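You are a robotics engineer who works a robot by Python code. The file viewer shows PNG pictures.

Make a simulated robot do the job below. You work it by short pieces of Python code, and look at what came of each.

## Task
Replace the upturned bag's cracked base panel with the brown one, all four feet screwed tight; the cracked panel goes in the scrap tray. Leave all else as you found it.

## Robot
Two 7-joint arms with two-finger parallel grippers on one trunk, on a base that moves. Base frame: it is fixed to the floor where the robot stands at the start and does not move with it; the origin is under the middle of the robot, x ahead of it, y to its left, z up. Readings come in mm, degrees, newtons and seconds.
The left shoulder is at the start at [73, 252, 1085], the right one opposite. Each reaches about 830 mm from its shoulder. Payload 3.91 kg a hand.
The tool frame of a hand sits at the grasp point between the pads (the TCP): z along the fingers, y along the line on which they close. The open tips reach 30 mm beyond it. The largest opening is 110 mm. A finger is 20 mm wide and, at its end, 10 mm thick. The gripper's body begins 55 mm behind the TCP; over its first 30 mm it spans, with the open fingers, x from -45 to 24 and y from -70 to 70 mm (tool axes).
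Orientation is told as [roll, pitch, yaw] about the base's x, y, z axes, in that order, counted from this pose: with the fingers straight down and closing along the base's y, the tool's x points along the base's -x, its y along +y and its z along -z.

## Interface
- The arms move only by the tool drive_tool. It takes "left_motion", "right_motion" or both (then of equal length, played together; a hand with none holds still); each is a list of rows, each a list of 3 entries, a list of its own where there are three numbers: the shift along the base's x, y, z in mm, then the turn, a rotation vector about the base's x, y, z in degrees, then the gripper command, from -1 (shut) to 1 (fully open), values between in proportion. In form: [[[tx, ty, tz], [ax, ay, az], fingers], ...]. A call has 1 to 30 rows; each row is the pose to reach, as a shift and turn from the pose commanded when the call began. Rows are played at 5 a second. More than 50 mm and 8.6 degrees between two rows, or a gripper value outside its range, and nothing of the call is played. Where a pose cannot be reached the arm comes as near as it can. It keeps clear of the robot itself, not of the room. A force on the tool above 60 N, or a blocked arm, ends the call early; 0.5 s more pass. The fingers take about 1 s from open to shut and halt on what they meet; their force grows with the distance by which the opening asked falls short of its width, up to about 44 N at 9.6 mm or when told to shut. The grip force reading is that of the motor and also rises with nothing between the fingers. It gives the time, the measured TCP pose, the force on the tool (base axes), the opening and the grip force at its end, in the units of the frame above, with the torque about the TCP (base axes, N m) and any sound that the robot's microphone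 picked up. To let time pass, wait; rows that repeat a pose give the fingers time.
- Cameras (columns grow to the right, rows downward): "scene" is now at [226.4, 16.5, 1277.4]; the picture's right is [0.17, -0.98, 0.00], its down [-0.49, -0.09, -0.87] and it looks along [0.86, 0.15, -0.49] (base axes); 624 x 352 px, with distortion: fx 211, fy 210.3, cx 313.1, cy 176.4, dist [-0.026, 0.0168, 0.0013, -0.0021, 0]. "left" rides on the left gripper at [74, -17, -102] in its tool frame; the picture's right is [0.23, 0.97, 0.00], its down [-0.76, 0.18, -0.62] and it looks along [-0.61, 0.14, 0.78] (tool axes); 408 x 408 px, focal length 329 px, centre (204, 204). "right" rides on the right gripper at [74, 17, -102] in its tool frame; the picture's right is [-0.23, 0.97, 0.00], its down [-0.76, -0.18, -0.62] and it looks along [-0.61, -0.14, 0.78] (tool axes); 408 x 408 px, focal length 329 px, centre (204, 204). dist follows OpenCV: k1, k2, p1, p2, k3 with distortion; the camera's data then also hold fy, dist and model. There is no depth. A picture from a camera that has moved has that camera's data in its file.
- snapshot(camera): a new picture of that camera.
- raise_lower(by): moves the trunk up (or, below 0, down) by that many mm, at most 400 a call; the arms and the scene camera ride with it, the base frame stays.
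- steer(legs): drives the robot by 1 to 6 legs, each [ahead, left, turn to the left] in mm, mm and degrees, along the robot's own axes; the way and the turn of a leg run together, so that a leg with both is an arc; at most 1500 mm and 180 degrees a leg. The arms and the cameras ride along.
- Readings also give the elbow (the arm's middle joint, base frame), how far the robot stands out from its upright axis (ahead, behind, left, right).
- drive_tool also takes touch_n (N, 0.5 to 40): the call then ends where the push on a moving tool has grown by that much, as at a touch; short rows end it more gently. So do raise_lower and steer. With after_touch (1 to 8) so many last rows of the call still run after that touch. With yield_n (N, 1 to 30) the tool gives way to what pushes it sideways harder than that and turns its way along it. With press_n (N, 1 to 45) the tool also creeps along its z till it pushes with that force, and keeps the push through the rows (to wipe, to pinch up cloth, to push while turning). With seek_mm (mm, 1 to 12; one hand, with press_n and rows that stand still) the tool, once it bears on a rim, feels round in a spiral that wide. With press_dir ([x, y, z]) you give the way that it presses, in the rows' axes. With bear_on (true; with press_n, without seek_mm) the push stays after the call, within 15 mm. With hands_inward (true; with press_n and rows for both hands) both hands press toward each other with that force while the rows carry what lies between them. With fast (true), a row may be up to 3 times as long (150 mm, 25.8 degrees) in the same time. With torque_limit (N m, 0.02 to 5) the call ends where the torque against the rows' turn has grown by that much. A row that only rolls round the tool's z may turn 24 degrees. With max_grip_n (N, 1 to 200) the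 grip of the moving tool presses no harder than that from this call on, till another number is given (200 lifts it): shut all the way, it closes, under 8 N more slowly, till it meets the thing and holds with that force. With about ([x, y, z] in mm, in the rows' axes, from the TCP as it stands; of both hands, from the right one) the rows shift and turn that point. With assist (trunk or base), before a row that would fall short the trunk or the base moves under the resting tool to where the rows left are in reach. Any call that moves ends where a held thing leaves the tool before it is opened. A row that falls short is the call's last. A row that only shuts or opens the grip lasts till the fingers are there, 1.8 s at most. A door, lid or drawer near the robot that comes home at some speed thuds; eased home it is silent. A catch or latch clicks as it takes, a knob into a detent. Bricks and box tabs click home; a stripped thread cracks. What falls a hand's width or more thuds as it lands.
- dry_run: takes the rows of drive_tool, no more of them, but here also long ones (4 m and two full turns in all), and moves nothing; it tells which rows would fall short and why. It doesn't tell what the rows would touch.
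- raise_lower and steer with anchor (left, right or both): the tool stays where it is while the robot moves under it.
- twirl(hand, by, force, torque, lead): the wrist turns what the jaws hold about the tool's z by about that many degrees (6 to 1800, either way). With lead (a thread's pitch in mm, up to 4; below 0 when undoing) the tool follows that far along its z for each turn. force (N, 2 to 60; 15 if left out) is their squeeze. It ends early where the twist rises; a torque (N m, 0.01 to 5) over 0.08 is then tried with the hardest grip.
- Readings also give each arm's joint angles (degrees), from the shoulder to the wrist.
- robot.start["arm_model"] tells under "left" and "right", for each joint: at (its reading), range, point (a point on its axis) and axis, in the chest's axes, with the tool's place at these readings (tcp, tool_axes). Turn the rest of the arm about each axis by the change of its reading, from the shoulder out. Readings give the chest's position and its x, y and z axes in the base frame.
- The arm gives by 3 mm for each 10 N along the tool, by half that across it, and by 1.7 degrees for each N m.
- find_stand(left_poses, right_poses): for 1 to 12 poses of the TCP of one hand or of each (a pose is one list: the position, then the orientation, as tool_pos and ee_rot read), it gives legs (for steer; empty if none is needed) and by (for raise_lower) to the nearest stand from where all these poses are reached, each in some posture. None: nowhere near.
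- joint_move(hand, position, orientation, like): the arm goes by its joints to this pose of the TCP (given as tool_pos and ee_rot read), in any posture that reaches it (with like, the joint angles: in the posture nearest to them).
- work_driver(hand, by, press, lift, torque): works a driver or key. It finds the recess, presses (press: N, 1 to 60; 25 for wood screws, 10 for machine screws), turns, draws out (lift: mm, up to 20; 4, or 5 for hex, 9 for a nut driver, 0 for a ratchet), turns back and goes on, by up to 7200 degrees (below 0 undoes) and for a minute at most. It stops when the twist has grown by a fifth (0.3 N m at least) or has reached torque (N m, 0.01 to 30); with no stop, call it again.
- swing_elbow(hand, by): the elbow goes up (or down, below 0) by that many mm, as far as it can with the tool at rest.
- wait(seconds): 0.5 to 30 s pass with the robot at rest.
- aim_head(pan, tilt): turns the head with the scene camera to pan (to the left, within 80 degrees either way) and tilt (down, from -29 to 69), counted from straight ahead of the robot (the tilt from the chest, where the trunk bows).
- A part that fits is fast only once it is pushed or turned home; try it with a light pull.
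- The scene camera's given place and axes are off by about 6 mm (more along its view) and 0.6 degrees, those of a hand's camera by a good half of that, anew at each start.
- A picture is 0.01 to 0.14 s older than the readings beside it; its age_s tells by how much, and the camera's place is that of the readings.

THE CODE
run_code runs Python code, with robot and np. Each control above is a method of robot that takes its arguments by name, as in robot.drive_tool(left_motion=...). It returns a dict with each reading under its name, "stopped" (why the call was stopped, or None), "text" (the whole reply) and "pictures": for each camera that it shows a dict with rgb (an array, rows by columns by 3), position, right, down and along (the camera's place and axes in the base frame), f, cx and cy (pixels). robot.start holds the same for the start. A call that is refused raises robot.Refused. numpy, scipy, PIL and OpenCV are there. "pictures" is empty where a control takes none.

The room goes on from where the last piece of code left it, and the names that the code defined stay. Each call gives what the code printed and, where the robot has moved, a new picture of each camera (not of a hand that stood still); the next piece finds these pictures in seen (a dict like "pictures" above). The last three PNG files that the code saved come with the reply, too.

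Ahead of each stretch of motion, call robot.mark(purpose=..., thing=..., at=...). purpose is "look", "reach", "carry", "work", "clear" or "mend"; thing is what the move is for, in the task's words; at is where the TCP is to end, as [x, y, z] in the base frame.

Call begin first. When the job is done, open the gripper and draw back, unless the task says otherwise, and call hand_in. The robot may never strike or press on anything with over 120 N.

Request:
begin()

```text
The code runs in /workdir/runs/start0.
time_s: 0.0
left_tool_pos: [355.1, 394.1, 1090.7]
left_ee_rot: [-0.1, 0.0, 0.0]
left_wrist_force: [0.9, 0.0, -0.6]
left_torque: [-0.05, 0.03, -0.03]
left_grip_width: 110.1
left_grasp_force: 0.0
left_joint angles: [36.9, 117.8, 14.8, 120.6, 124.5, -92.5, 33.7]
left_elbow: [83.7, 540.6, 1248.6]
right_tool_pos: [429.3, -45.9, 1090.5]
right_ee_rot: [0.0, 0.1, -0.1]
right_wrist_force: [0.5, -0.4, -0.5]
right_torque: [-0.01, 0.02, 0.02]
right_grip_width: 110.0
right_grasp_force: 0.2
right_joint angles: [139.3, 19.7, -77.4, 100.4, -68.9, 104.6, -94.5]
right_elbow: [378.3, -337.8, 1192.7]
trunk travel left (down, up): [-349.0, 166.0]
robot x, y, heading: [0.1, 0.1, 0.0]
stands out: [479.0, 307.0, 623.0, 400.0]
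chest position: [56.7, -0.3, 1095.9]
chest axes: [[0.8588, 0.0, -0.5123], [0.0, 1.0, 0.0], [0.5123, 0.0, 0.8588]]
head pan, tilt: [9.9, 29.6]
at 0 s; pictures: scene, right, left
```

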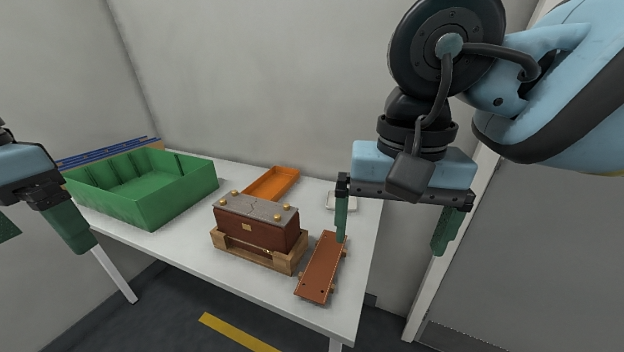

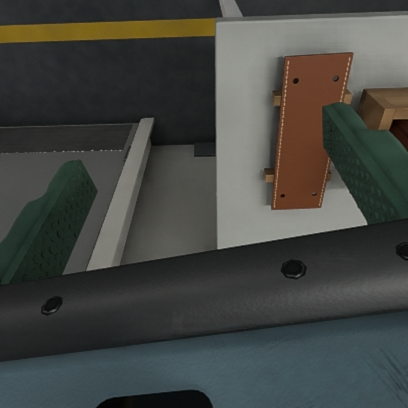

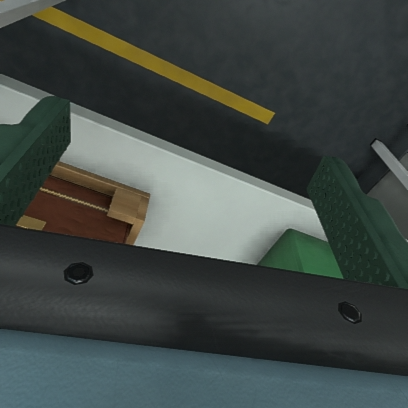

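```python
import cv2, json
from PIL import Image
print(robot.start.keys())
for k,p in robot.start['pictures'].items():
    print(k,{a:(b if a!='rgb' else b.shape) for a,b in p.items()})
print(robot.start['arm_model'])
def save(img,name,box=None,s=1):
    if box: img=img[box[1]:box[3],box[0]:box[2]]
    img=cv2.resize(img,None,fx=s,fy=s,interpolation=cv2.INTER_CUBIC)
    Image.fromarray(img).save(name)
P0=robot.start['pictures']
save(P0['scene']['rgb'],'a.png',None,2.5)
save(P0['scene']['rgb'],'b.png',(190,150,390,320),6)
save(P0['right']['rgb'],'c.png',None,2.5)
```

```text
dict_keys(['stopped', 'text', 'time_s', 'left_tool_pos', 'left_ee_rot', 'left_wrist_force', 'left_torque', 'left_grip_width', 'left_grasp_force', 'left_joint angles', 'left_elbow', 'right_tool_pos', 'right_ee_rot', 'right_wrist_force', 'right_torque', 'right_grip_width', 'right_grasp_force', 'right_joint angles', 'right_elbow', 'trunk travel left (down, up)', 'robot x, y, heading', 'stands out', 'chest position', 'chest axes', 'head pan, tilt', 'pictures', 'arm_model'])
scene {'position': array([ 226.4,   16.5, 1277.4]), 'right': array([ 0.1726, -0.985 ,  0.    ]), 'down': array([-0.4863, -0.0852, -0.8696]), 'along': array([ 0.8566,  0.1501, -0.4937]), 'f': 211.0, 'cx': 313.1, 'cy': 176.4, 'fy': 210.3, 'dist': array([-0.026 ,  0.0168,  0.0013, -0.0021,  0.    ]), 'model': 'radial', 'age_s': 0.031, 'rgb': (352, 624, 3)}
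right {'position': array([ 354.7,  -29.2, 1194.7]), 'right': array([ 0.2285,  0.9735, -0.    ]), 'down': array([ 0.7611, -0.1786,  0.6235]), 'along': array([ 0.6071, -0.1425, -0.7818]), 'f': 329.4, 'cx': 204.0, 'cy': 204.0, 'age_s': 0.038, 'rgb': (408, 408, 3)}
left {'position': array([ 278.8,  376.1, 1192.4]), 'right': array([-2.297e-01,  9.733e-01, -8.000e-04]), 'down': array([0.7593, 0.1797, 0.6253]), 'along': array([ 0.6088,  0.1431, -0.7803]), 'f': 329.4, 'cx': 204.0, 'cy': 204.0, 'age_s': 0.054, 'rgb': (408, 408, 3)}
{'left': {'at': [36.88, 117.85, 14.85, 120.64, 124.52, -92.53, 33.73], 'range': [[-66.0, 170.0], [-23.0, 147.0], [-147.0, 147.0], [2.0, 144.0], [-164.0, 164.0], [-115.0, 115.0], [-172.0, 172.0]], 'point': [[20.0, 182.0, 0.0], [20.0, 252.0, 0.0], [-8.0, 340.3, 37.3], [-54.2, 542.7, 147.2], [16.3, 509.2, 214.1], [160.6, 393.6, 311.2], [188.9, 393.6, 264.0]], 'axis': [[0.0, -1.0, 0.0], [0.7999, 0.0, 0.6001], [0.2803, -0.8842, -0.3736], [0.7179, 0.4515, -0.5299], [-0.6911, 0.5536, -0.4646], [-0.4757, -0.8324, -0.2842], [-0.513, 0.0001, 0.8584]], 'slides': [False, False, False, False, False, False, False], 'tcp': [258.1, 393.6, 148.1], 'tool_axes': [[-0.8584, -0.0012, -0.513], [-0.001, 1.0, -0.0007], [0.513, -0.0001, -0.8584]]}, 'right': {'at': [139.26, 19.71, -77.43, 100.41, -68.88, 104.56, -94.54], 'range': [[-66.0, 170.0], [-23.0, 147.0], [-147.0, 147.0], [2.0, 144.0], [-164.0, 164.0], [-115.0, 115.0], [-172.0, 172.0]], 'point': [[20.0, -182.0, 0.0], [20.0, -252.0, 0.0], [81.3, -285.7, 71.2], [226.0, -336.7, 249.1], [238.3, -246.8, 297.5], [225.3, -45.3, 351.0], [253.5, -45.3, 303.7]], 'axis': [[0.0, -1.0, 0.0], [0.7577, 0.0, -0.6526], [0.6144, -0.3373, 0.7133], [-0.7874, -0.2049, 0.5813], [-0.062, 0.9647, 0.2561], [-0.8558, 0.0806, -0.5109], [0.5126, 0.0003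, -0.8586]], 'slides': [False, False, False, False, False, False, False], 'tcp': [322.7, -45.3, 187.8], 'tool_axes': [[-0.8586, 0.0015, -0.5126], [0.0012, 1.0, 0.001], [0.5126, 0.0003, -0.8586]]}}
at 0 s; pictures: a.png, b.png, c.png
```

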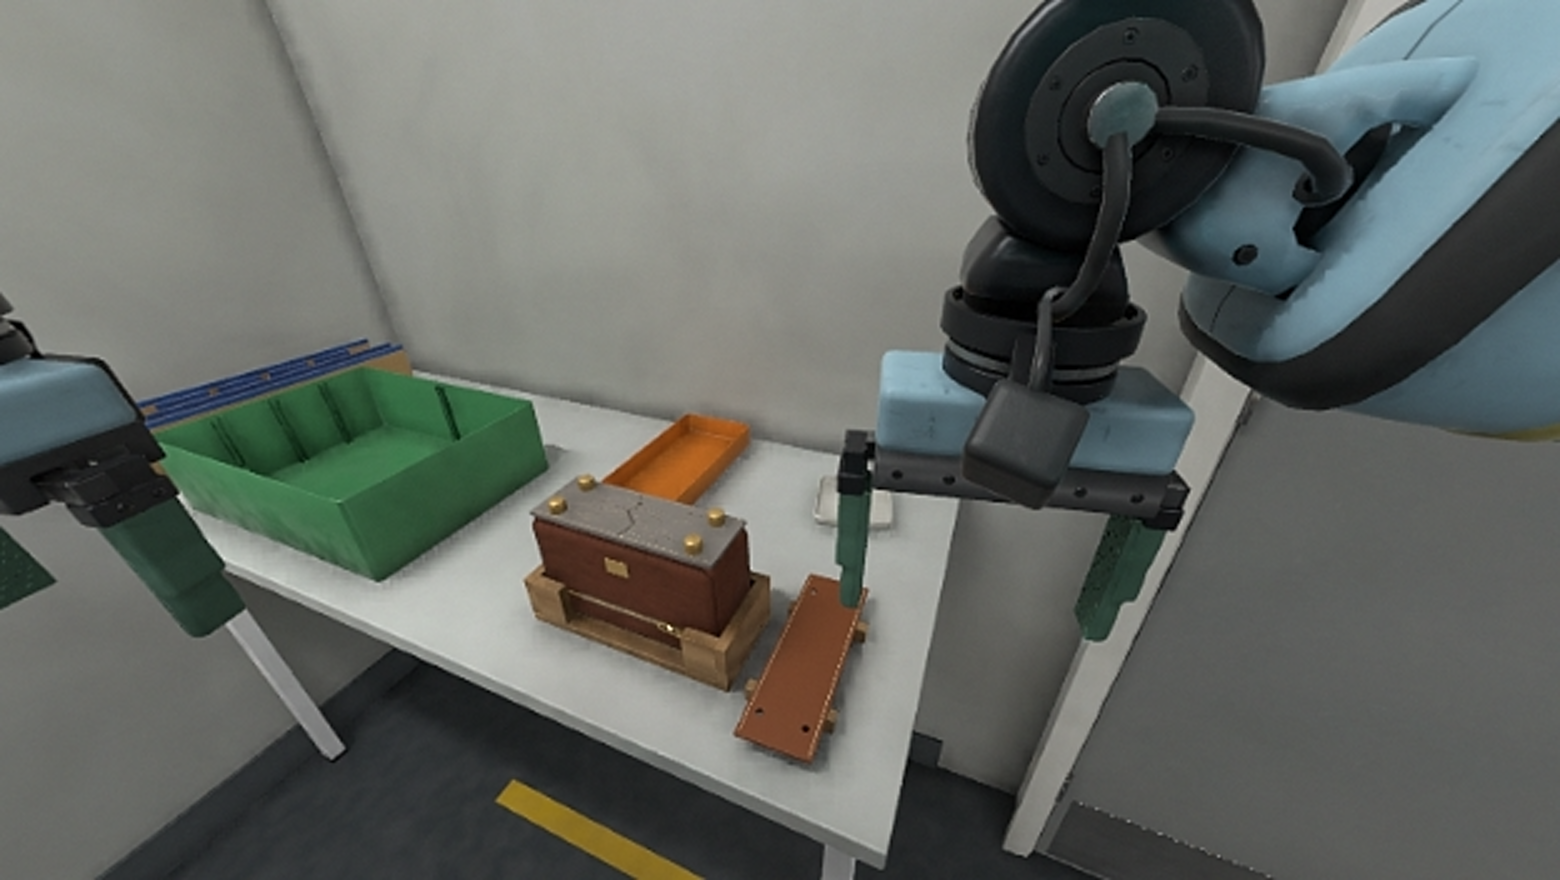

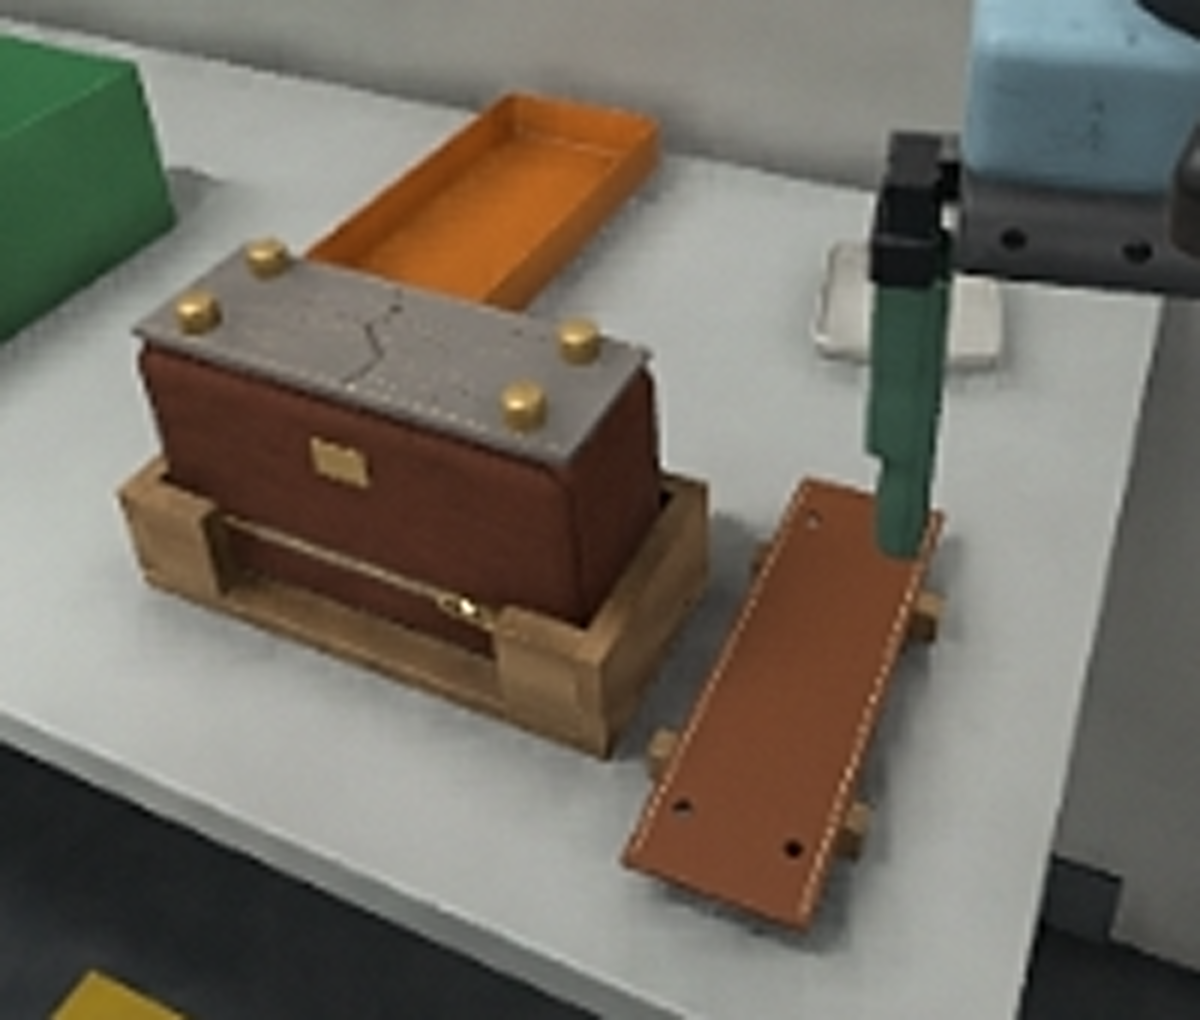

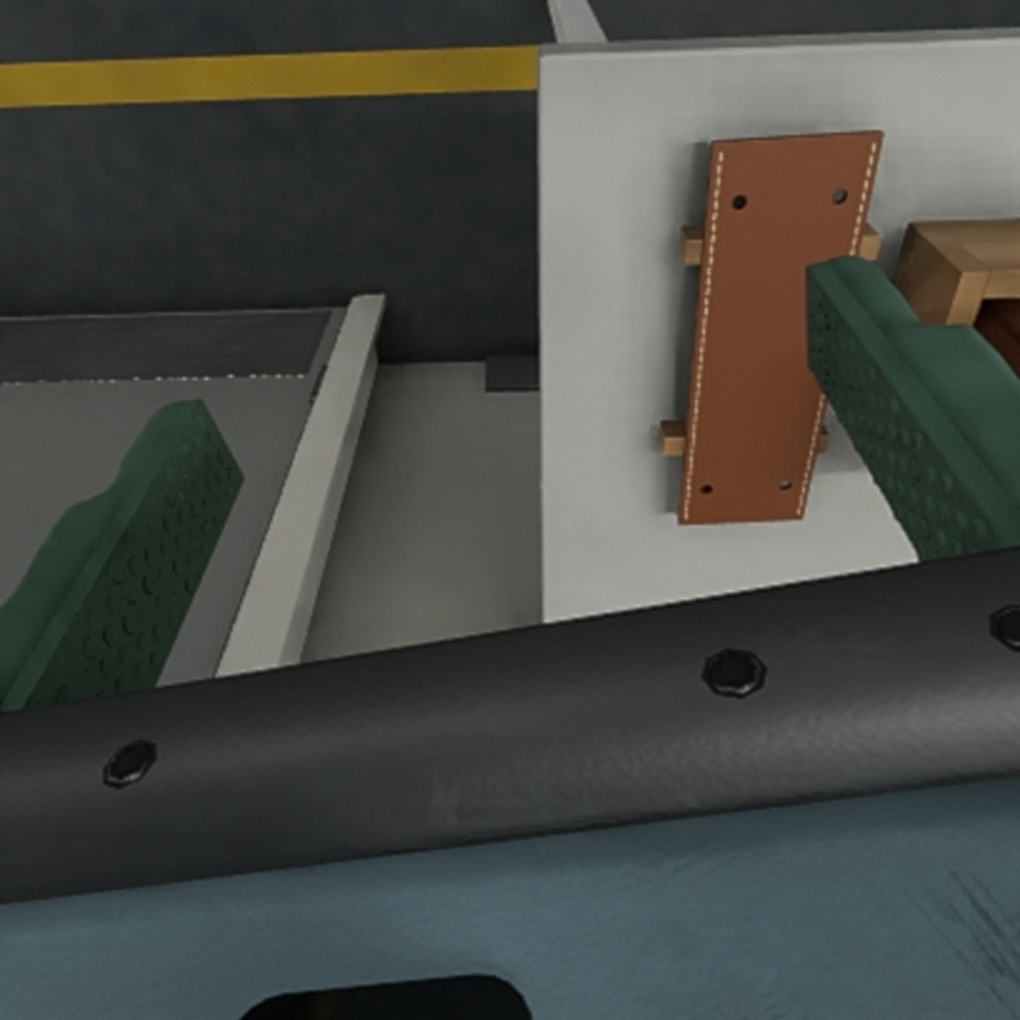

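```python
from scipy.spatial.transform import Rotation as Rot
np.set_printoptions(precision=2,suppress=True,linewidth=160)
def ray(p,u,v):
    fx=p['f'];fy=p.get('fy',fx)
    if 'dist' in p:
        K=np.array([[fx,0,p['cx']],[0,fy,p['cy']],[0,0,1.]])
        x,y=cv2.undistortPoints(np.array([[[u,v]]],float),K,np.array(p['dist'],float))[0,0]
    else: x,y=(u-p['cx'])/fx,(v-p['cy'])/fy
    d=np.array(p['along'])+x*np.array(p['right'])+y*np.array(p['down'])
    return np.array(p['position'],float),d/np.linalg.norm(d)
def proj(p,X):
    X=np.atleast_2d(X)-p['position']
    c=np.stack([X@p['right'],X@p['down'],X@p['along']],1)
    fx=p['f'];fy=p.get('fy',fx)
    K=np.array([[fx,0,p['cx']],[0,fy,p['cy']],[0,0,1.]])
    return cv2.projectPoints(c,np.zeros(3),np.zeros(3),K,np.array(p.get('dist',np.zeros(5)),float))[0][:,0]
def onz(p,u,v,z):
    o,d=ray(p,u,v);return o+d*(z-o[2])/d[2]
def tri(rs):
    A=np.zeros((3,3));b=np.zeros(3)
    for o,d in rs:
        M=np.eye(3)-np.outer(d,d);A+=M;b+=M@o
    X=np.linalg.solve(A,b)
    return X,[round(float(np.linalg.norm(np.cross(X-o,d))),2) for o,d in rs]
def uz(u,v,off=(0,0),s=1): return (off[0]+(u+.5)/s-.5,off[1]+(v+.5)/s-.5)
S=P0['scene'];Rr=P0['right'];Ll=P0['left']
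sb=lambda u,v:uz(u,v,(190,150),6)
rc=lambda u,v:uz(u,v,(0,0),2.5)
for n,a,b in [('NL',(625,860),(883,131)),('NR',(805,928),(712,142)),('FR',(943,515),(679,523)),('FL',(808,480),(803,519)),('hNL',(683,806),(840,196)),('hNR',(794,848),(739,202)),('hFL',(812,519),(785,485)),('cradle bottom',(607,757),(910,224)),('cradle top',(603,662),(963,272))]:
    print(n,*tri([ray(S,*sb(*a)),ray(Rr,*rc(*b))]))
print('table corner',*tri([ray(S,*rc(885,857)),ray(Rr,*rc(540,56))]))
```

```text
NL [473.76  97.67 848.23] [4.13, 4.13]
NR [462.5   32.38 846.96] [4.48, 4.48]
FR [646.4   -3.53 859.4 ] [3.2, 3.2]
FL [659.3   59.79 858.36] [2.51, 2.51]
hNL [495.39  81.39 850.06] [4.63, 4.63]
hNR [487.79  40.32 849.59] [3.91, 3.91]
hFL [643.42  54.64 848.7 ] [3.95, 3.95]
cradle bottom [524.66 119.03 827.26] [4.63, 4.63]
cradle top [522.77 117.33 885.58] [4.44, 4.44]
table corner [421.32 -29.38 815.72] [3.12, 3.12]
at 0 s; pictures: none, as the robot has not moved
```

```python
for z in (930,945,960):
    C=[onz(S,*sb(*a),z) for a in [(135,331),(567,460),(651,353),(252,240)]]
    print(z,np.array(C),[np.linalg.norm(C[i]-C[(i+1)%4]) for i in range(4)])
    print(np.array([onz(S,*sb(*a),z+12) for a in [(197,303),(523,396),(579,331),(266,249)]]))
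print('panel');C=[onz(S,*sb(*a),848) for a in [(625,860),(805,928),(943,515),(808,480)]];print(np.array(C),[np.linalg.norm(C[i]-C[(i+1)%4]) for i in range(4)])
C=[onz(Rr,*rc(*a),848) for a in [(883,131),(712,142),(679,523),(803,519),(840,196),(739,202),(707,489),(785,485)]];print(np.array(C),[np.linalg.norm(C[i]-C[(i+1)%4]) for i in range(4)])
print('table',np.array([onz(S,*rc(*a),825) for a in [(885,857),(230,565),(955,505),(420,370),(835,452)]]))
print('orange',np.array([onz(S,*sb(*a),850) for a in [(510,93),(660,118),(305,255),(490,298)]]))
print('dish',np.array([onz(S,*sb(*a),838) for a in [(815,345),(1000,360),(1000,280),(830,245)]]))
print('green',np.array([onz(S,*rc(*a),825) for a in [(378,580),(548,467)]]))
s=robot.snapshot(camera='scene');print(s.keys())
save(P0['left']['rgb'],'a.png',None,2.5)
save(P0['scene']['rgb'],'b.png',(30,110,240,250),6)
```

```text
930 [[629.06 363.96 930.  ]
 [582.58 148.18 930.  ]
 [653.84 131.46 930.  ]
 [707.7  349.66 930.  ]] [np.float64(220.72594727553195), np.float64(73.19596815329346), np.float64(224.75147875361128), np.float64(79.92451773087018)]
[[638.84 336.48 942.  ]
 [603.01 171.92 942.  ]
 [648.6  161.81 942.  ]
 [684.92 327.56 942.  ]]
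945 [[611.68 348.95 945.  ]
 [567.2  142.5  945.  ]
 [635.38 126.5  945.  ]
 [686.92 335.28 945.  ]] [np.float64(211.19546595966273), np.float64(70.03552047828076), np.float64(215.04718347064016), np.float64(76.4735454626979)]
[[620.4  322.17 957.  ]
 [586.16 164.97 957.  ]
 [629.72 155.31 957.  ]
 [664.42 313.65 957.  ]]
960 [[594.29 333.95 960.  ]
 [551.82 136.81 960.  ]
 [616.93 121.53 960.  ]
 [666.14 320.89 960.  ]] [np.float64(201.66498464379347), np.float64(66.87507280326808), np.float64(205.34288818766905), np.float64(73.02257319452572)]
[[601.95 307.86 972.  ]
 [569.32 158.02 972.  ]
 [610.83 148.81 972.  ]
 [643.91 299.74 972.  ]]
panel
[[476.94 101.2  848.  ]
 [464.44  36.28 848.  ]
 [661.19  -1.85 848.  ]
 [673.16  62.39 848.  ]] [np.float64(66.11062300624458), np.float64(200.405898885804), np.float64(65.34568077964168), np.float64(200.0208377225664)]
[[471.23  93.98 848.  ]
 [459.96  28.11 848.  ]
 [653.19  -5.08 848.  ]
 [665.75  60.74 848.  ]
 [493.22  77.85 848.  ]
 [486.16  37.13 848.  ]
 [633.29  11.72 848.  ]
 [640.    51.84 848.  ]] [np.float64(66.82507333233407), np.float64(196.05864612104014), np.float64(67.01113576132427), np.float64(197.3427451874642)]
table [[ 418.44  -25.58  825.  ]
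 [ 591.21  772.28  825.  ]
 [ 872.07 -121.01  825.  ]
 [1199.93 1038.02  825.  ]
 [ 991.83   62.74  825.  ]]
orange [[1040.64  336.41  850.  ]
 [1020.26  215.48  850.  ]
 [ 808.67  386.32  850.  ]
 [ 785.64  260.77  850.  ]]
dish [[789.78  73.2  838.  ]
 [793.91 -29.01 838.  ]
 [871.92 -29.18 838.  ]
 [892.51  76.4  838.  ]]
green [[598.81 572.14 825.  ]
 [865.38 512.12 825.  ]]
dict_keys(['stopped', 'text', 'taken', 'pictures'])
at 0 s; pictures: a.png, b.png
```

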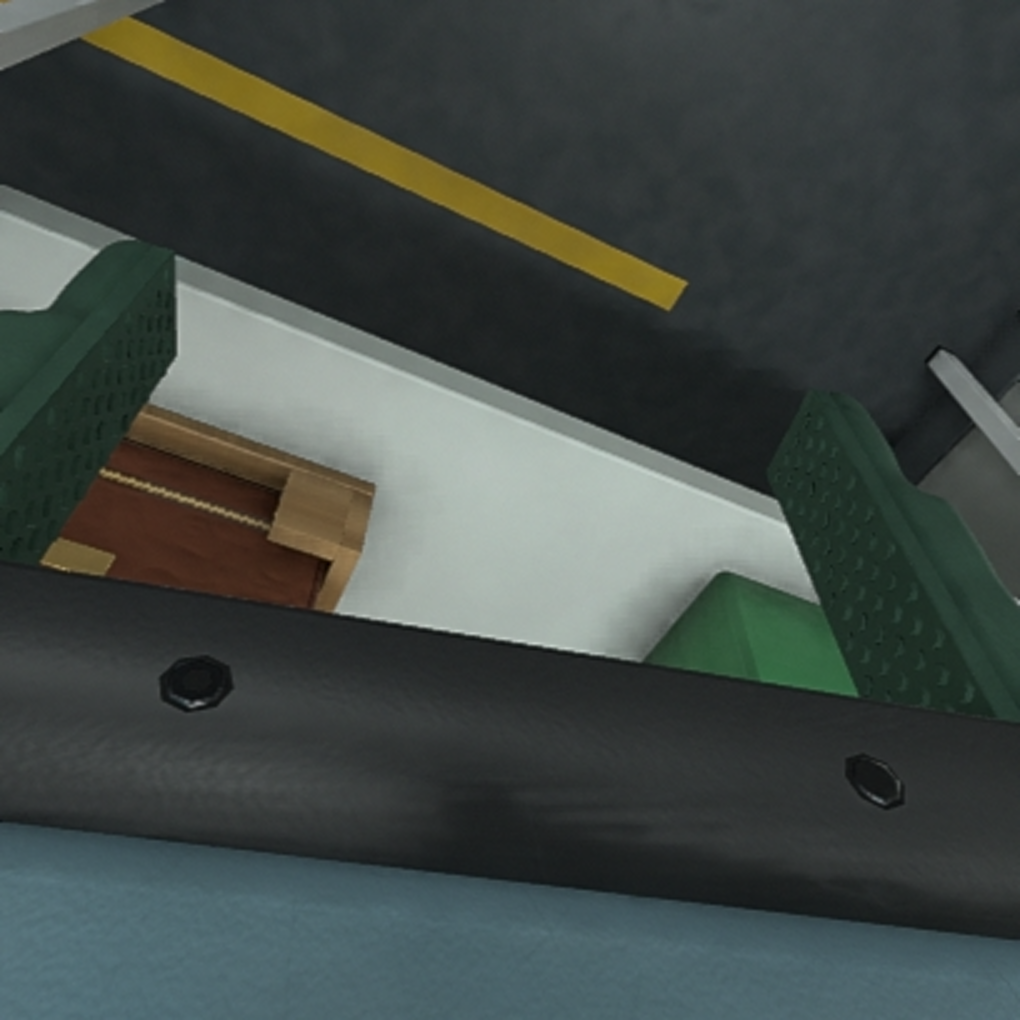

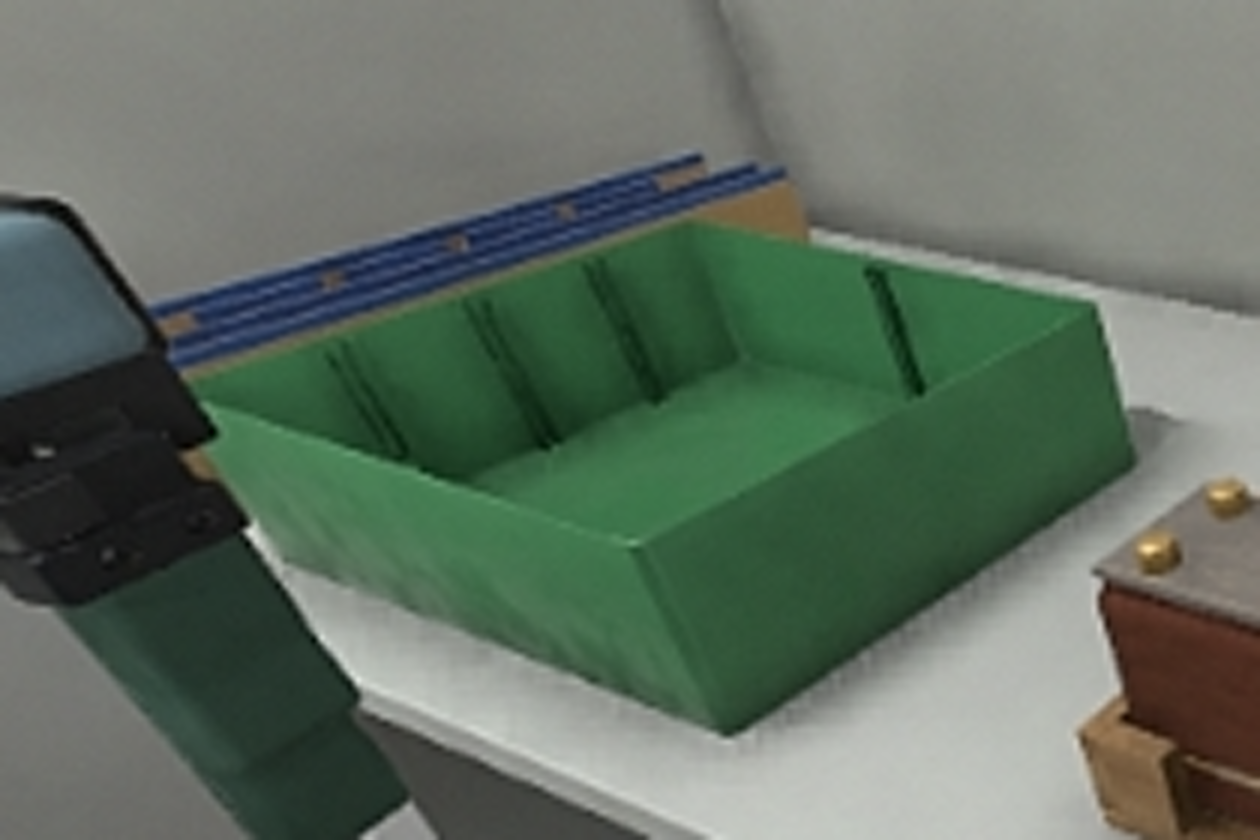

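```python
Rp=[[602,308,995,0,0,-12],[569,158,995,0,0,-12],[644,300,995,0,0,-12],[565,47,870,0,0,-12],[605,227,985,0,0,78],[835,22,862,0,0,-12],[605,227,1060,0,0,78]]
Lp=[[605,227,985,0,0,-102],[915,300,862,0,0,-12],[605,227,1050,0,0,-102]]
for a in [dict(right_poses=Rp),dict(left_poses=Lp),dict(right_poses=Rp,left_poses=Lp),dict(right_poses=Rp+[[915,300,862,0,0,-12]])]:
    try: print(robot.find_stand(**a)['text'])
    except Exception as e: print(e)
```

```text
legs: [[150.0, 75.0, 0.0], [0.0, 0.0, 30.0]]
by: 0.0
legs: [[225.0, 225.0, 0.0], [0.0, 0.0, -30.0]]
by: 0.0
legs: [[375.0, 375.0, 0.0], [0.0, 0.0, -30.0]]
by: 100.0
legs: [[300.0, 525.0, 0.0]]
by: -100.0
at 0 s; pictures: scene
```

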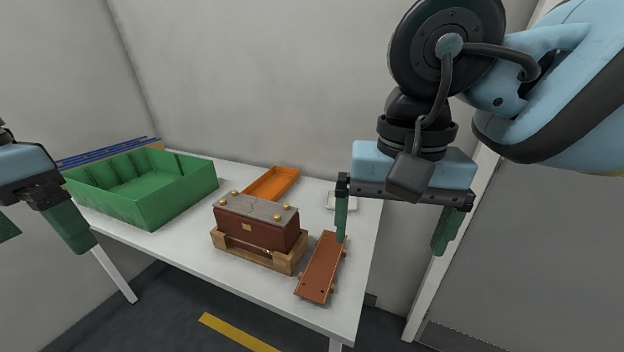

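```python
robot.mark(purpose="look",thing="bag and the floor before the table",at=[429,-46,1090])
r=robot.aim_head(pan=0,tilt=56)
print(r['text'])
S1=r['pictures']['scene']
save(S1['rgb'],'a.png',None,2.5)
```

```text
time_s: 1.3
left_tool_pos: [355.2, 394.1, 1090.7]
left_ee_rot: [-0.1, -0.1, 0.0]
left_wrist_force: [0.3, 0.5, -0.4]
left_torque: [0.01, -0.01, -0.03]
left_grip_width: 110.1
left_grasp_force: 0.1
left_joint angles: [36.9, 117.8, 14.8, 120.6, 124.5, -92.5, 33.7]
left_elbow: [83.7, 540.6, 1248.6]
right_tool_pos: [429.3, -45.9, 1090.5]
right_ee_rot: [0.0, 0.1, -0.1]
right_wrist_force: [0.0, 0.1, -0.1]
right_torque: [0.0, 0.0, 0.02]
right_grip_width: 110.0
right_grasp_force: 0.1
right_joint angles: [139.3, 19.7, -77.4, 100.4, -68.9, 104.6, -94.5]
right_elbow: [378.3, -337.8, 1192.7]
trunk travel left (down, up): [-349.0, 166.0]
robot x, y, heading: [0.1, 0.1, 0.0]
stands out: [479.0, 307.0, 623.0, 400.0]
chest position: [56.7, -0.3, 1095.9]
chest axes: [[0.8588, 0.0, -0.5123], [0.0, 1.0, 0.0], [0.5123, 0.0, 0.8588]]
head pan, tilt: [0.0, 56.0]
Traceback (most recent call last):
  File "code5", line 5, in <module>
    S1=r['pictures']['scene']
       ~~~~~~~~~~~~~^^^^^^^^^
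KeyError: 'scene'
at 1 s; pictures: scene
```

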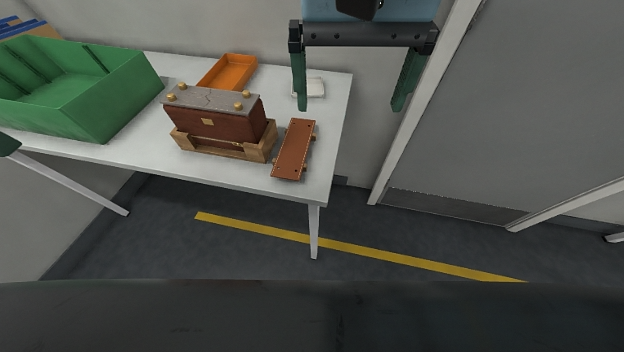

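```python
S1=seen['scene'];print({a:b for a,b in S1.items() if a!='rgb'})
print('legs',onz(S1,314,259,0),onz(S1,127,214,0),'line',onz(S1,197,216,0),onz(S1,520,281,0))
print('edge',onz(S1,327,203,825),onz(S1,20,150,825),onz(S1,353,73,825))
save(S1['rgb'],'a.png',(140,40,360,220),6)
AM=robot.start['arm_model']
CH=np.array(robot.start['chest axes']).T; CP=np.array(robot.start['chest position'])
def fk(h,q):
    m=AM[h];Rm=np.eye(3);t=np.zeros(3);pts=[];axs=[]
    for i in range(7):
        a=np.array(m['axis'][i]);a=a/np.linalg.norm(a);p=np.array(m['point'][i])
        pts.append(Rm@p+t);axs.append(Rm@a)
        Ri=Rot.from_rotvec(a*np.radians(q[i]-m['at'][i])).as_matrix()
        t=t+Rm@(p-Ri@p);Rm=Rm@Ri
    return Rm@np.array(m['tcp'])+t,Rm@np.array(m['tool_axes']).T,np.array(pts),np.array(axs)
R0=np.diag([-1.,1,-1])
def Rof(rpy): return Rot.from_euler('xyz',rpy,degrees=True).as_matrix()@R0
def ik(h,pos,rpy,q0,dz=0,it=150):
    q=np.array(q0,float);rg=np.array(AM[h]['range'])
    pt=CH.T@(np.array(pos)-CP-[0,0,dz]);Rt=CH.T@Rof(rpy)
    for k in range(it):
        p,Rm,pts,axs=fk(h,q)
        e=np.r_[(pt-p)/300,Rot.from_matrix(Rt@Rm.T).as_rotvec()]
        J=np.vstack([np.cross(axs,p-pts).T/300,axs.T])
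        Jp=J.T@np.linalg.inv(J@J.T+1e-3*np.eye(6))
        x=(q-rg.mean(1))/(rg[:,1]-rg[:,0])*2
        dq=Jp@e+(np.eye(7)-Jp@J)@(-0.15*x**5)*(k<it-20)
        dq*=min(1,0.2/np.abs(dq).max())
        q=np.clip(q+np.degrees(dq),rg[:,0],rg[:,1])
    return q,np.linalg.norm(e[:3])*300,np.degrees(np.linalg.norm(e[3:])),CH@pts[3]+CP+[0,0,dz]
def rz(a): return Rot.from_euler('z',a,degrees=True).as_matrix()
for st in [(170,340),(210,340)]:
    b=rz(-12)@np.array([*st,0]);print(st,b)
    for h,PP in (('right',Rp+[[605,227,985,0,0,-102]]),('left',Lp+[[605,227,985,0,0,78]])):
        for p in PP:
            pl=rz(12)@(np.array(p[:3])-b)
            q,e1,e2,el=ik(h,pl,[0,0,p[5]+12],AM[h]['at'])
            print(h,pl.round(),p[5]+12,q.round(),round(e1,1),round(e2,1),el.round())
```

```text
{'position': array([ 206.5,    0. , 1237.5]), 'right': array([ 0., -1.,  0.]), 'down': array([-0.83, -0.  , -0.56]), 'along': array([ 0.56,  0.  , -0.83]), 'f': 211.0, 'cx': 313.1, 'cy': 176.4, 'fy': 210.3, 'dist': array([-0.03,  0.02,  0.  , -0.  ,  0.  ]), 'model': 'radial', 'age_s': 0.042}
legs [481.05  -5.16   0.  ] [ 752.73 1179.92    0.  ] line [739.08 731.12   0.  ] [  368.39 -1107.36     0.  ]
edge [414.74 -30.04 825.  ] [566.62 741.8  825.  ] [ 932.11 -142.34  825.  ]
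(170, 340) [236.98 297.23   0.  ]
right [355.  86. 995.] 0 [138.  -0. -88. 102. -72.  88. -78.] 0.0 0.0 [ 391. -220. 1187.]
right [354. -67. 995.] 0 [137.  27. -87. 125. -72.  90. -81.] 0.0 0.0 [ 371. -375. 1175.]
right [398.  87. 995.] 0 [138.  -0. -90.  94. -73.  89. -86.] 0.0 0.0 [ 392. -221. 1183.]
right [ 373. -177.  870.] 0 [120.  48. -95. 133. -94.  86. -95.] 0.0 0.0 [ 319. -480. 1081.]
right [375.   8. 985.] 90 [ 131.   13.  -84.  112.  -78.   94. -170.] 0.0 0.0 [ 399. -299. 1146.]
right [ 642. -145.  862.] 0 [ 120.   19.  -95.   62.  -88.   85. -137.] 0.0 0.0 [ 398. -332. 1078.]
right [ 375.    8. 1060.] 90 [ 136.   12.  -76.  107.  -71.  102. -171.] 0.0 0.0 [ 392. -292. 1178.]
right [375.   8. 985.] -90 [137.  13. -90. 112. -74.  88.   8.] 0.0 0.0 [ 391. -300. 1178.]
left [375.   8. 985.] -90 [-40. 147.  87. 117. 108. -84.   9.] 91.9 15.7 [ 353.  408. 1183.]
left [663. 144. 862.] 0 [-59. 147.  83.  61.  94. -84.  43.] 146.5 14.5 [ 369.  408. 1083.]
left [ 375.    8. 1050.] -90 [-30. 147.  88. 113. 118. -86.   4.] 90.1 15.5 [ 332.  408. 1229.]
left [375.   8. 985.] 90 [-23. 147.  71. 118. 117. -68. 172.] 93.5 11.6 [ 318.  409. 1251.]
(210, 340) [276.1  288.91   0.  ]
right [315.  86. 995.] 0 [139.  -2. -87. 107. -72.  87. -71.] 0.0 0.0 [ 388. -213. 1191.]
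right [314. -67. 995.] 0 [138.  26. -85. 131. -70.  89. -74.] 0.0 0.0 [ 373. -370. 1178.]
right [358.  87. 995.] 0 [138.  -0. -88. 101. -72.  88. -79.] 0.0 0.0 [ 391. -220. 1187.]
right [ 333. -177.  870.] 0 [120.  49. -95. 141. -95.  87. -88.] 0.0 0.0 [ 315. -484. 1080.]
right [335.   8. 985.] 90 [ 132.   12.  -83.  119.  -76.   93. -162.] 0.0 0.0 [ 399. -293. 1151.]
right [ 602. -145.  862.] 0 [ 121.   25.  -96.   76.  -89.   84. -129.] 0.0 0.0 [ 388. -365. 1081.]
right [ 335.    8. 1060.] 90 [ 137.   11.  -74.  113.  -68.  100. -164.] 0.0 0.0 [ 391. -288. 1183.]
right [335.   8. 985.] -90 [137.  13. -88. 119. -73.  87.  16.] 0.0 0.0 [ 391. -296. 1181.]
left [335.   8. 985.] -90 [-37. 147.  87. 124. 110. -82.  15.] 87.6 16.4 [ 349.  408. 1194.]
left [623. 144. 862.] 0 [-58. 147.  82.  72.  93. -83.  49.] 94.3 9.9 [ 369.  408. 1087.]
left [ 335.    8. 1050.] -90 [-27. 147.  88. 119. 121. -83.   9.] 83.4 15.7 [ 324.  408. 1243.]
left [335.   8. 985.] 90 [-13. 147.  66. 125. 123. -58. 172.] 93.6 15.4 [ 287.  410. 1289.]
at 1 s; pictures: a.png
```

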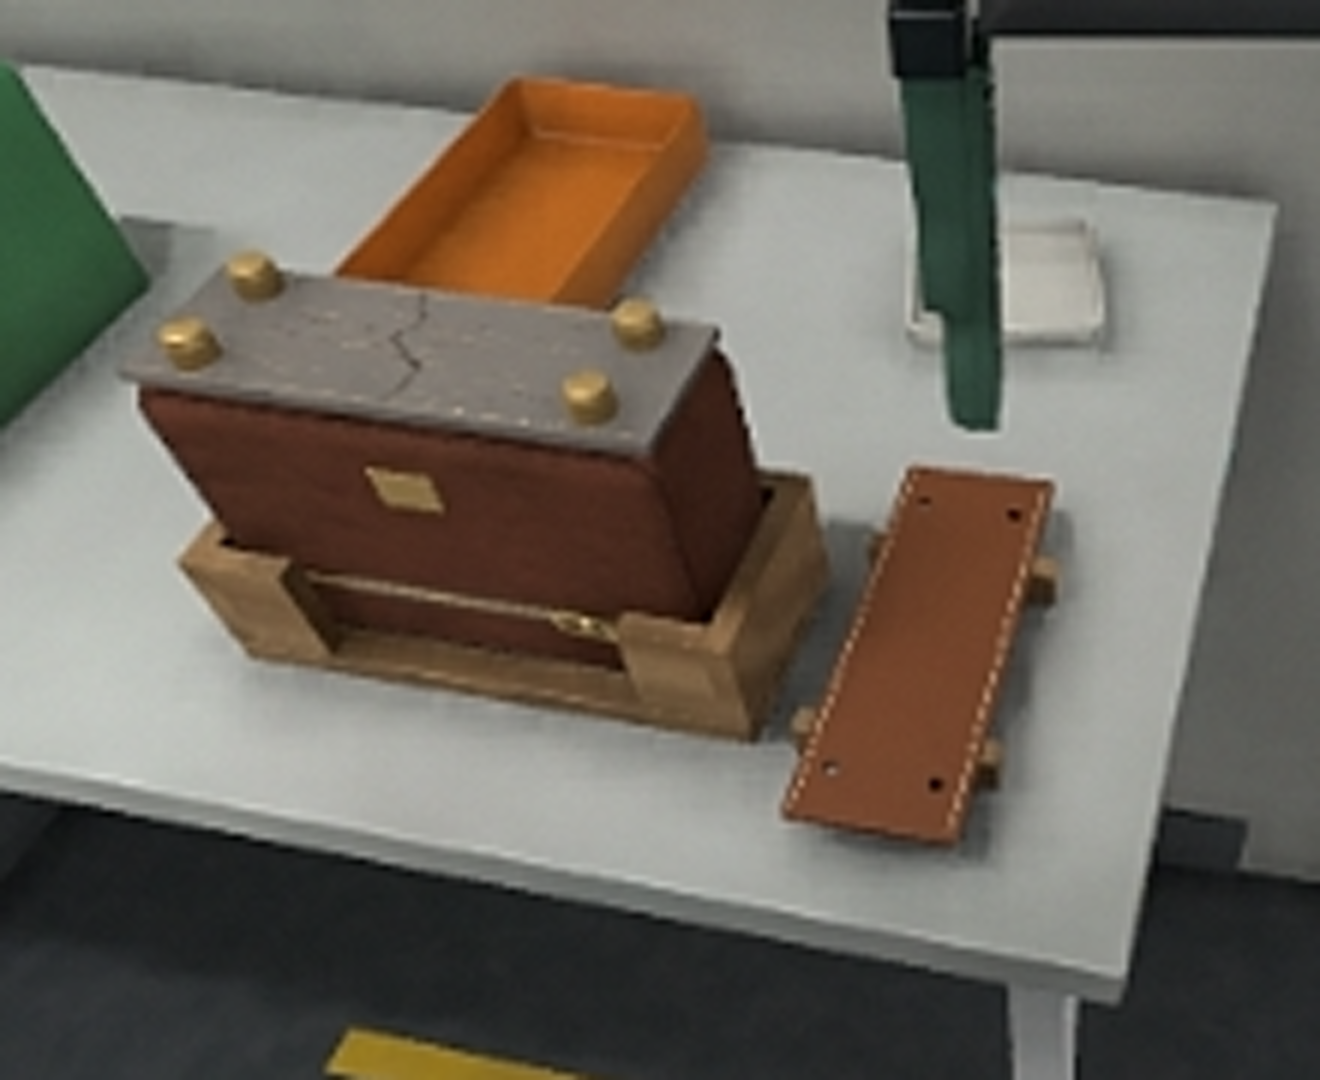

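```python
sa=lambda u,v:uz(u,v,(140,40),6)
print('tray far right bottom',onz(S1,*sa(708,152),825),'near',onz(S1,*sa(612,305),825),'floor corners',onz(S1,*sa(528,135),828),onz(S1,*sa(655,152),828))
print('dish',[onz(S1,*sa(*a),830) for a in [(908,335),(1103,335),(1095,222),(915,222)]])
for b in [np.array([235,515,0]),np.array([245,480,0])]:
  print(b)
  for p in Rp+[[605,227,985,0,0,-102],[900,290,862,0,0,-12],[900,290,1000,0,0,-12],[835,22,1000,0,0,-12],[565,47,1030,0,0,-12]]:
    pl=np.array(p[:3])-b
    q,e1,e2,el=ik('right',pl,p[3:],AM['right']['at'])
    print(pl.round(),p[5],q.round(),round(e1,1),round(e2,1),el.round())
```

```text
tray far right bottom [986.04 206.31 825.  ] near [826.31 234.88 825.  ] floor corners [1001.2   320.29  828.  ] [980.5  237.41 828.  ]
dish [array([791.62,  70.51, 830.  ]), array([791.9 , -32.38, 830.  ]), array([899.54, -30.83, 830.  ]), array([899.18,  72.91, 830.  ])]
[235 515   0]
[ 367 -207  995] -12 [135.  54. -85. 133. -73.  96. -88.] 0.0 0.0 [ 288. -502. 1143.]
[ 334 -357  995] -12 [ 119.   83.  -66.  136.  -74.  105. -113.] 0.0 0.0 [ 140. -580. 1096.]
[ 409 -215  995] -12 [135.  52. -87. 125. -75.  96. -95.] 0.0 0.0 [ 293. -498. 1143.]
[ 330 -468  870] -12 [  74.  103.  -54.  128.  -89.   76. -140.] 0.0 0.0 [  53. -582. 1134.]
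[ 370 -288  985] 78 [ 101.   63.  -48.  133.  -80.  114. -172.] 0.1 16.9 [ 243. -538. 1047.]
[ 600 -493  862] -12 [ 117.   54.  -90.   62.  -91.   86. -160.] 0.0 0.0 [ 292. -505. 1071.]
[ 370 -288 1060] 78 [ 115.   59.  -48.  126.  -68.  115. -172.] 19.1 14.8 [ 266. -526. 1085.]
[ 370 -288  985] -102 [131.  69. -82. 133. -76. 100. -12.] 0.0 0.0 [ 220. -551. 1115.]
[ 665 -225  862] -12 [ 119.   24.  -94.   56.  -89.   85. -136.] 0.0 0.0 [ 389. -362. 1075.]
[ 665 -225 1000] -12 [ 133.   22.  -95.   52.  -81.   97. -138.] 0.0 0.0 [ 386. -352. 1150.]
[ 600 -493 1000] -12 [ 134.   52.  -93.   58.  -87.  100. -162.] 0.0 0.0 [ 296. -497. 1134.]
[ 330 -468 1030] -12 [  61.  114.  -19.  123.  -66.   90. -146.] 0.0 0.0 [  36. -560. 1209.]
[245 480   0]
[ 357 -172  995] -12 [136.  47. -85. 133. -72.  94. -81.] 0.0 0.0 [ 313. -476. 1153.]
[ 324 -322  995] -12 [ 125.   79.  -71.  140.  -72.  104. -105.] 0.0 0.0 [ 165. -573. 1102.]
[ 399 -180  995] -12 [136.  47. -88. 125. -74.  95. -89.] 0.0 0.0 [ 314. -475. 1151.]
[ 320 -433  870] -12 [  75.  101.  -54.  134.  -91.   78. -132.] 0.0 0.0 [  59. -584. 1126.]
[ 360 -253  985] 78 [ 107.   58.  -54.  135.  -78.  112. -172.] 0.1 8.9 [ 268. -522. 1056.]
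[ 590 -458  862] -12 [ 117.   56.  -90.   71.  -91.   86. -153.] 0.0 0.0 [ 286. -510. 1072.]
[ 360 -253 1060] 78 [ 119.   55.  -53.  129.  -66.  115. -172.] 9.6 6.7 [ 286. -510. 1096.]
[ 360 -253  985] -102 [132.  63. -83. 135. -74.  98.  -4.] 0.0 0.0 [ 247. -536. 1124.]
[ 655 -190  862] -12 [ 120.   22.  -94.   60.  -88.   85. -131.] 0.0 0.0 [ 393. -351. 1077.]
[ 655 -190 1000] -12 [ 133.   21.  -95.   56.  -80.   96. -133.] 0.0 0.0 [ 389. -342. 1152.]
[ 590 -458 1000] -12 [ 134.   54.  -92.   68.  -86.  100. -154.] 0.0 0.0 [ 290. -503. 1133.]
[ 320 -433 1030] -12 [  61.  112.  -14.  128.  -65.   91. -138.] 0.0 0.0 [  41. -564. 1200.]
at 1 s; pictures: none, as the robot has not moved
```

```python
robot.mark(purpose="reach",thing="bag's feet",at=[644,424,1090])
r=robot.steer(legs=[[215,470,0]])
print(r['stopped'])
r=robot.aim_head(pan=-42,tilt=42)
print(r['text'])
S2=robot.snapshot(camera='scene')['pictures']['scene']
R2=robot.snapshot(camera='right')['pictures']['right']
save(S2['rgb'],'a.png',None,2.5)
```

```text
None
time_s: 7.5
left_tool_pos: [577.4, 859.9, 1089.3]
left_ee_rot: [-0.1, -0.1, 0.0]
left_wrist_force: [-0.1, -0.5, 0.3]
left_torque: [0.03, 0.02, 0.0]
left_grip_width: 110.1
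left_grasp_force: 0.1
left_joint angles: [36.9, 117.8, 14.8, 120.6, 124.5, -92.5, 33.7]
left_elbow: [309.8, 1009.8, 1246.2]
right_tool_pos: [654.3, 423.4, 1092.5]
right_ee_rot: [0.0, 0.1, -0.1]
right_wrist_force: [0.3, -0.3, -0.1]
right_torque: [0.0, 0.0, -0.02]
right_grip_width: 110.0
right_grasp_force: 0.1
right_joint angles: [139.3, 19.7, -77.4, 100.4, -68.9, 104.6, -94.5]
right_elbow: [601.4, 127.8, 1192.5]
trunk travel left (down, up): [-349.0, 166.0]
robot x, y, heading: [224.3, 468.2, -0.1]
stands out: [479.0, 307.0, 623.0, 400.0]
chest position: [280.5, 467.5, 1095.6]
chest axes: [[0.8588, 0.0, -0.5123], [0.0, 1.0, 0.0], [0.5123, 0.0, 0.8588]]
head pan, tilt: [-42.0, 42.0]
at 8 s; pictures: scene, right, left, a.png
```

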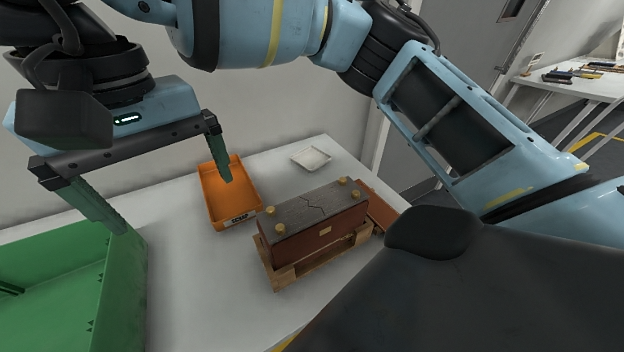

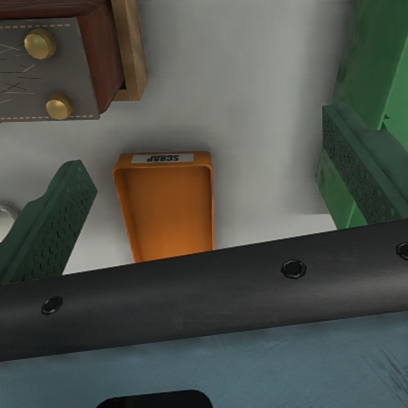

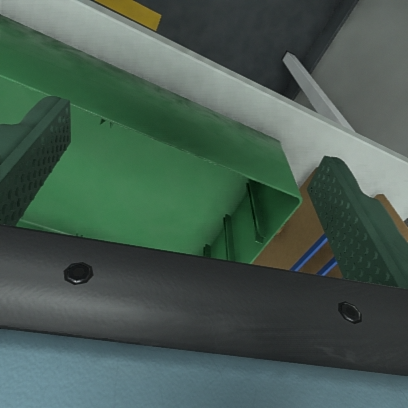

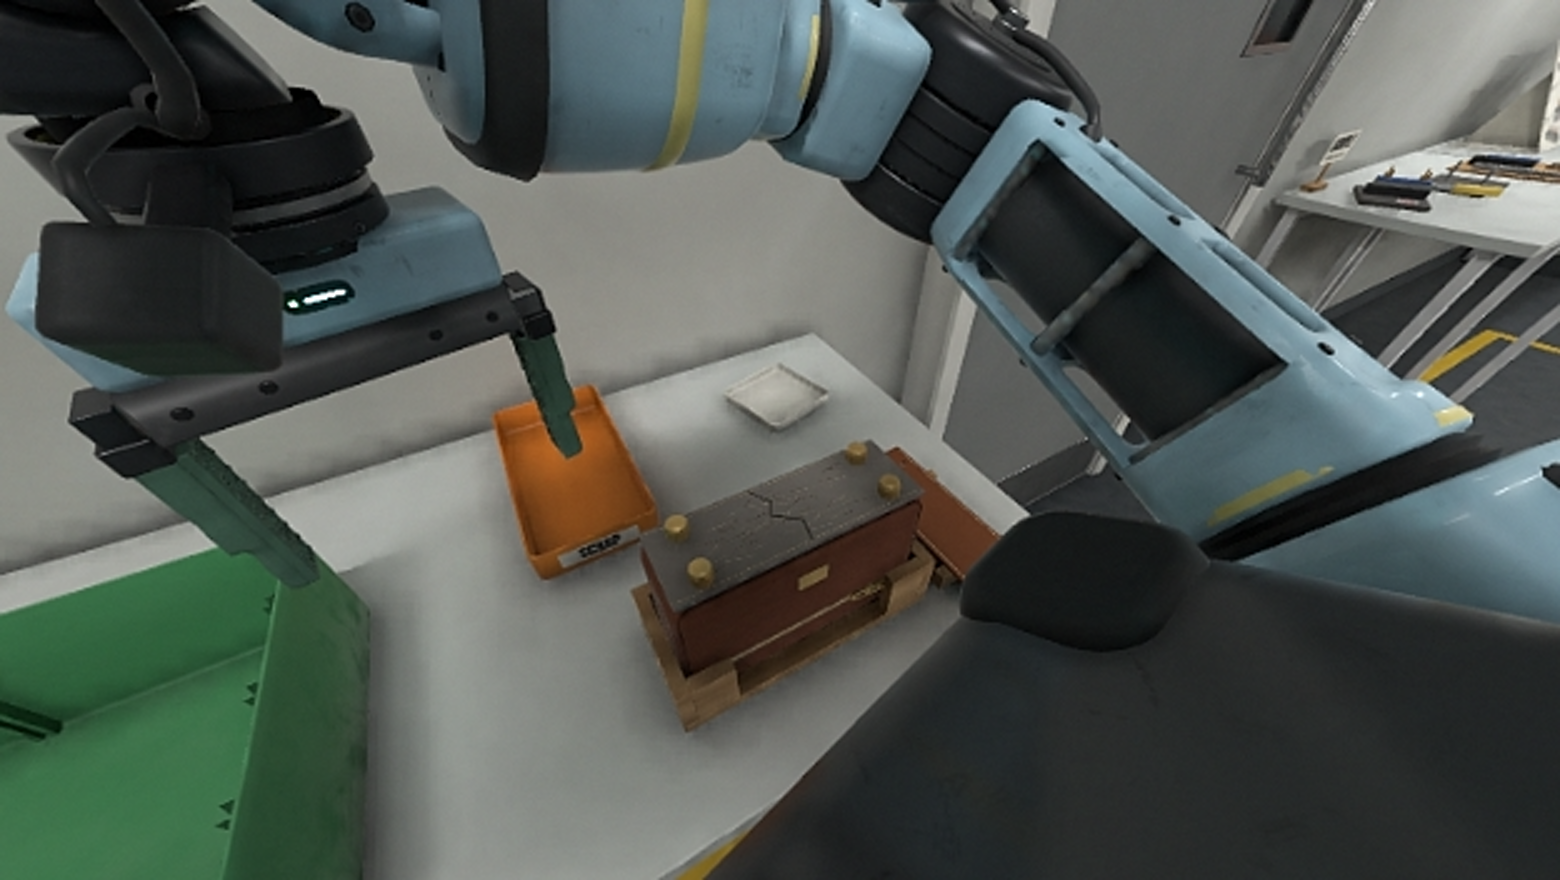

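```python
save(S2['rgb'],'a.png',(190,130,410,300),6)
save(R2['rgb'],'b.png',(0,0,240,270),4)
st=r
```

```text
at 8 s; pictures: a.png, b.png
```

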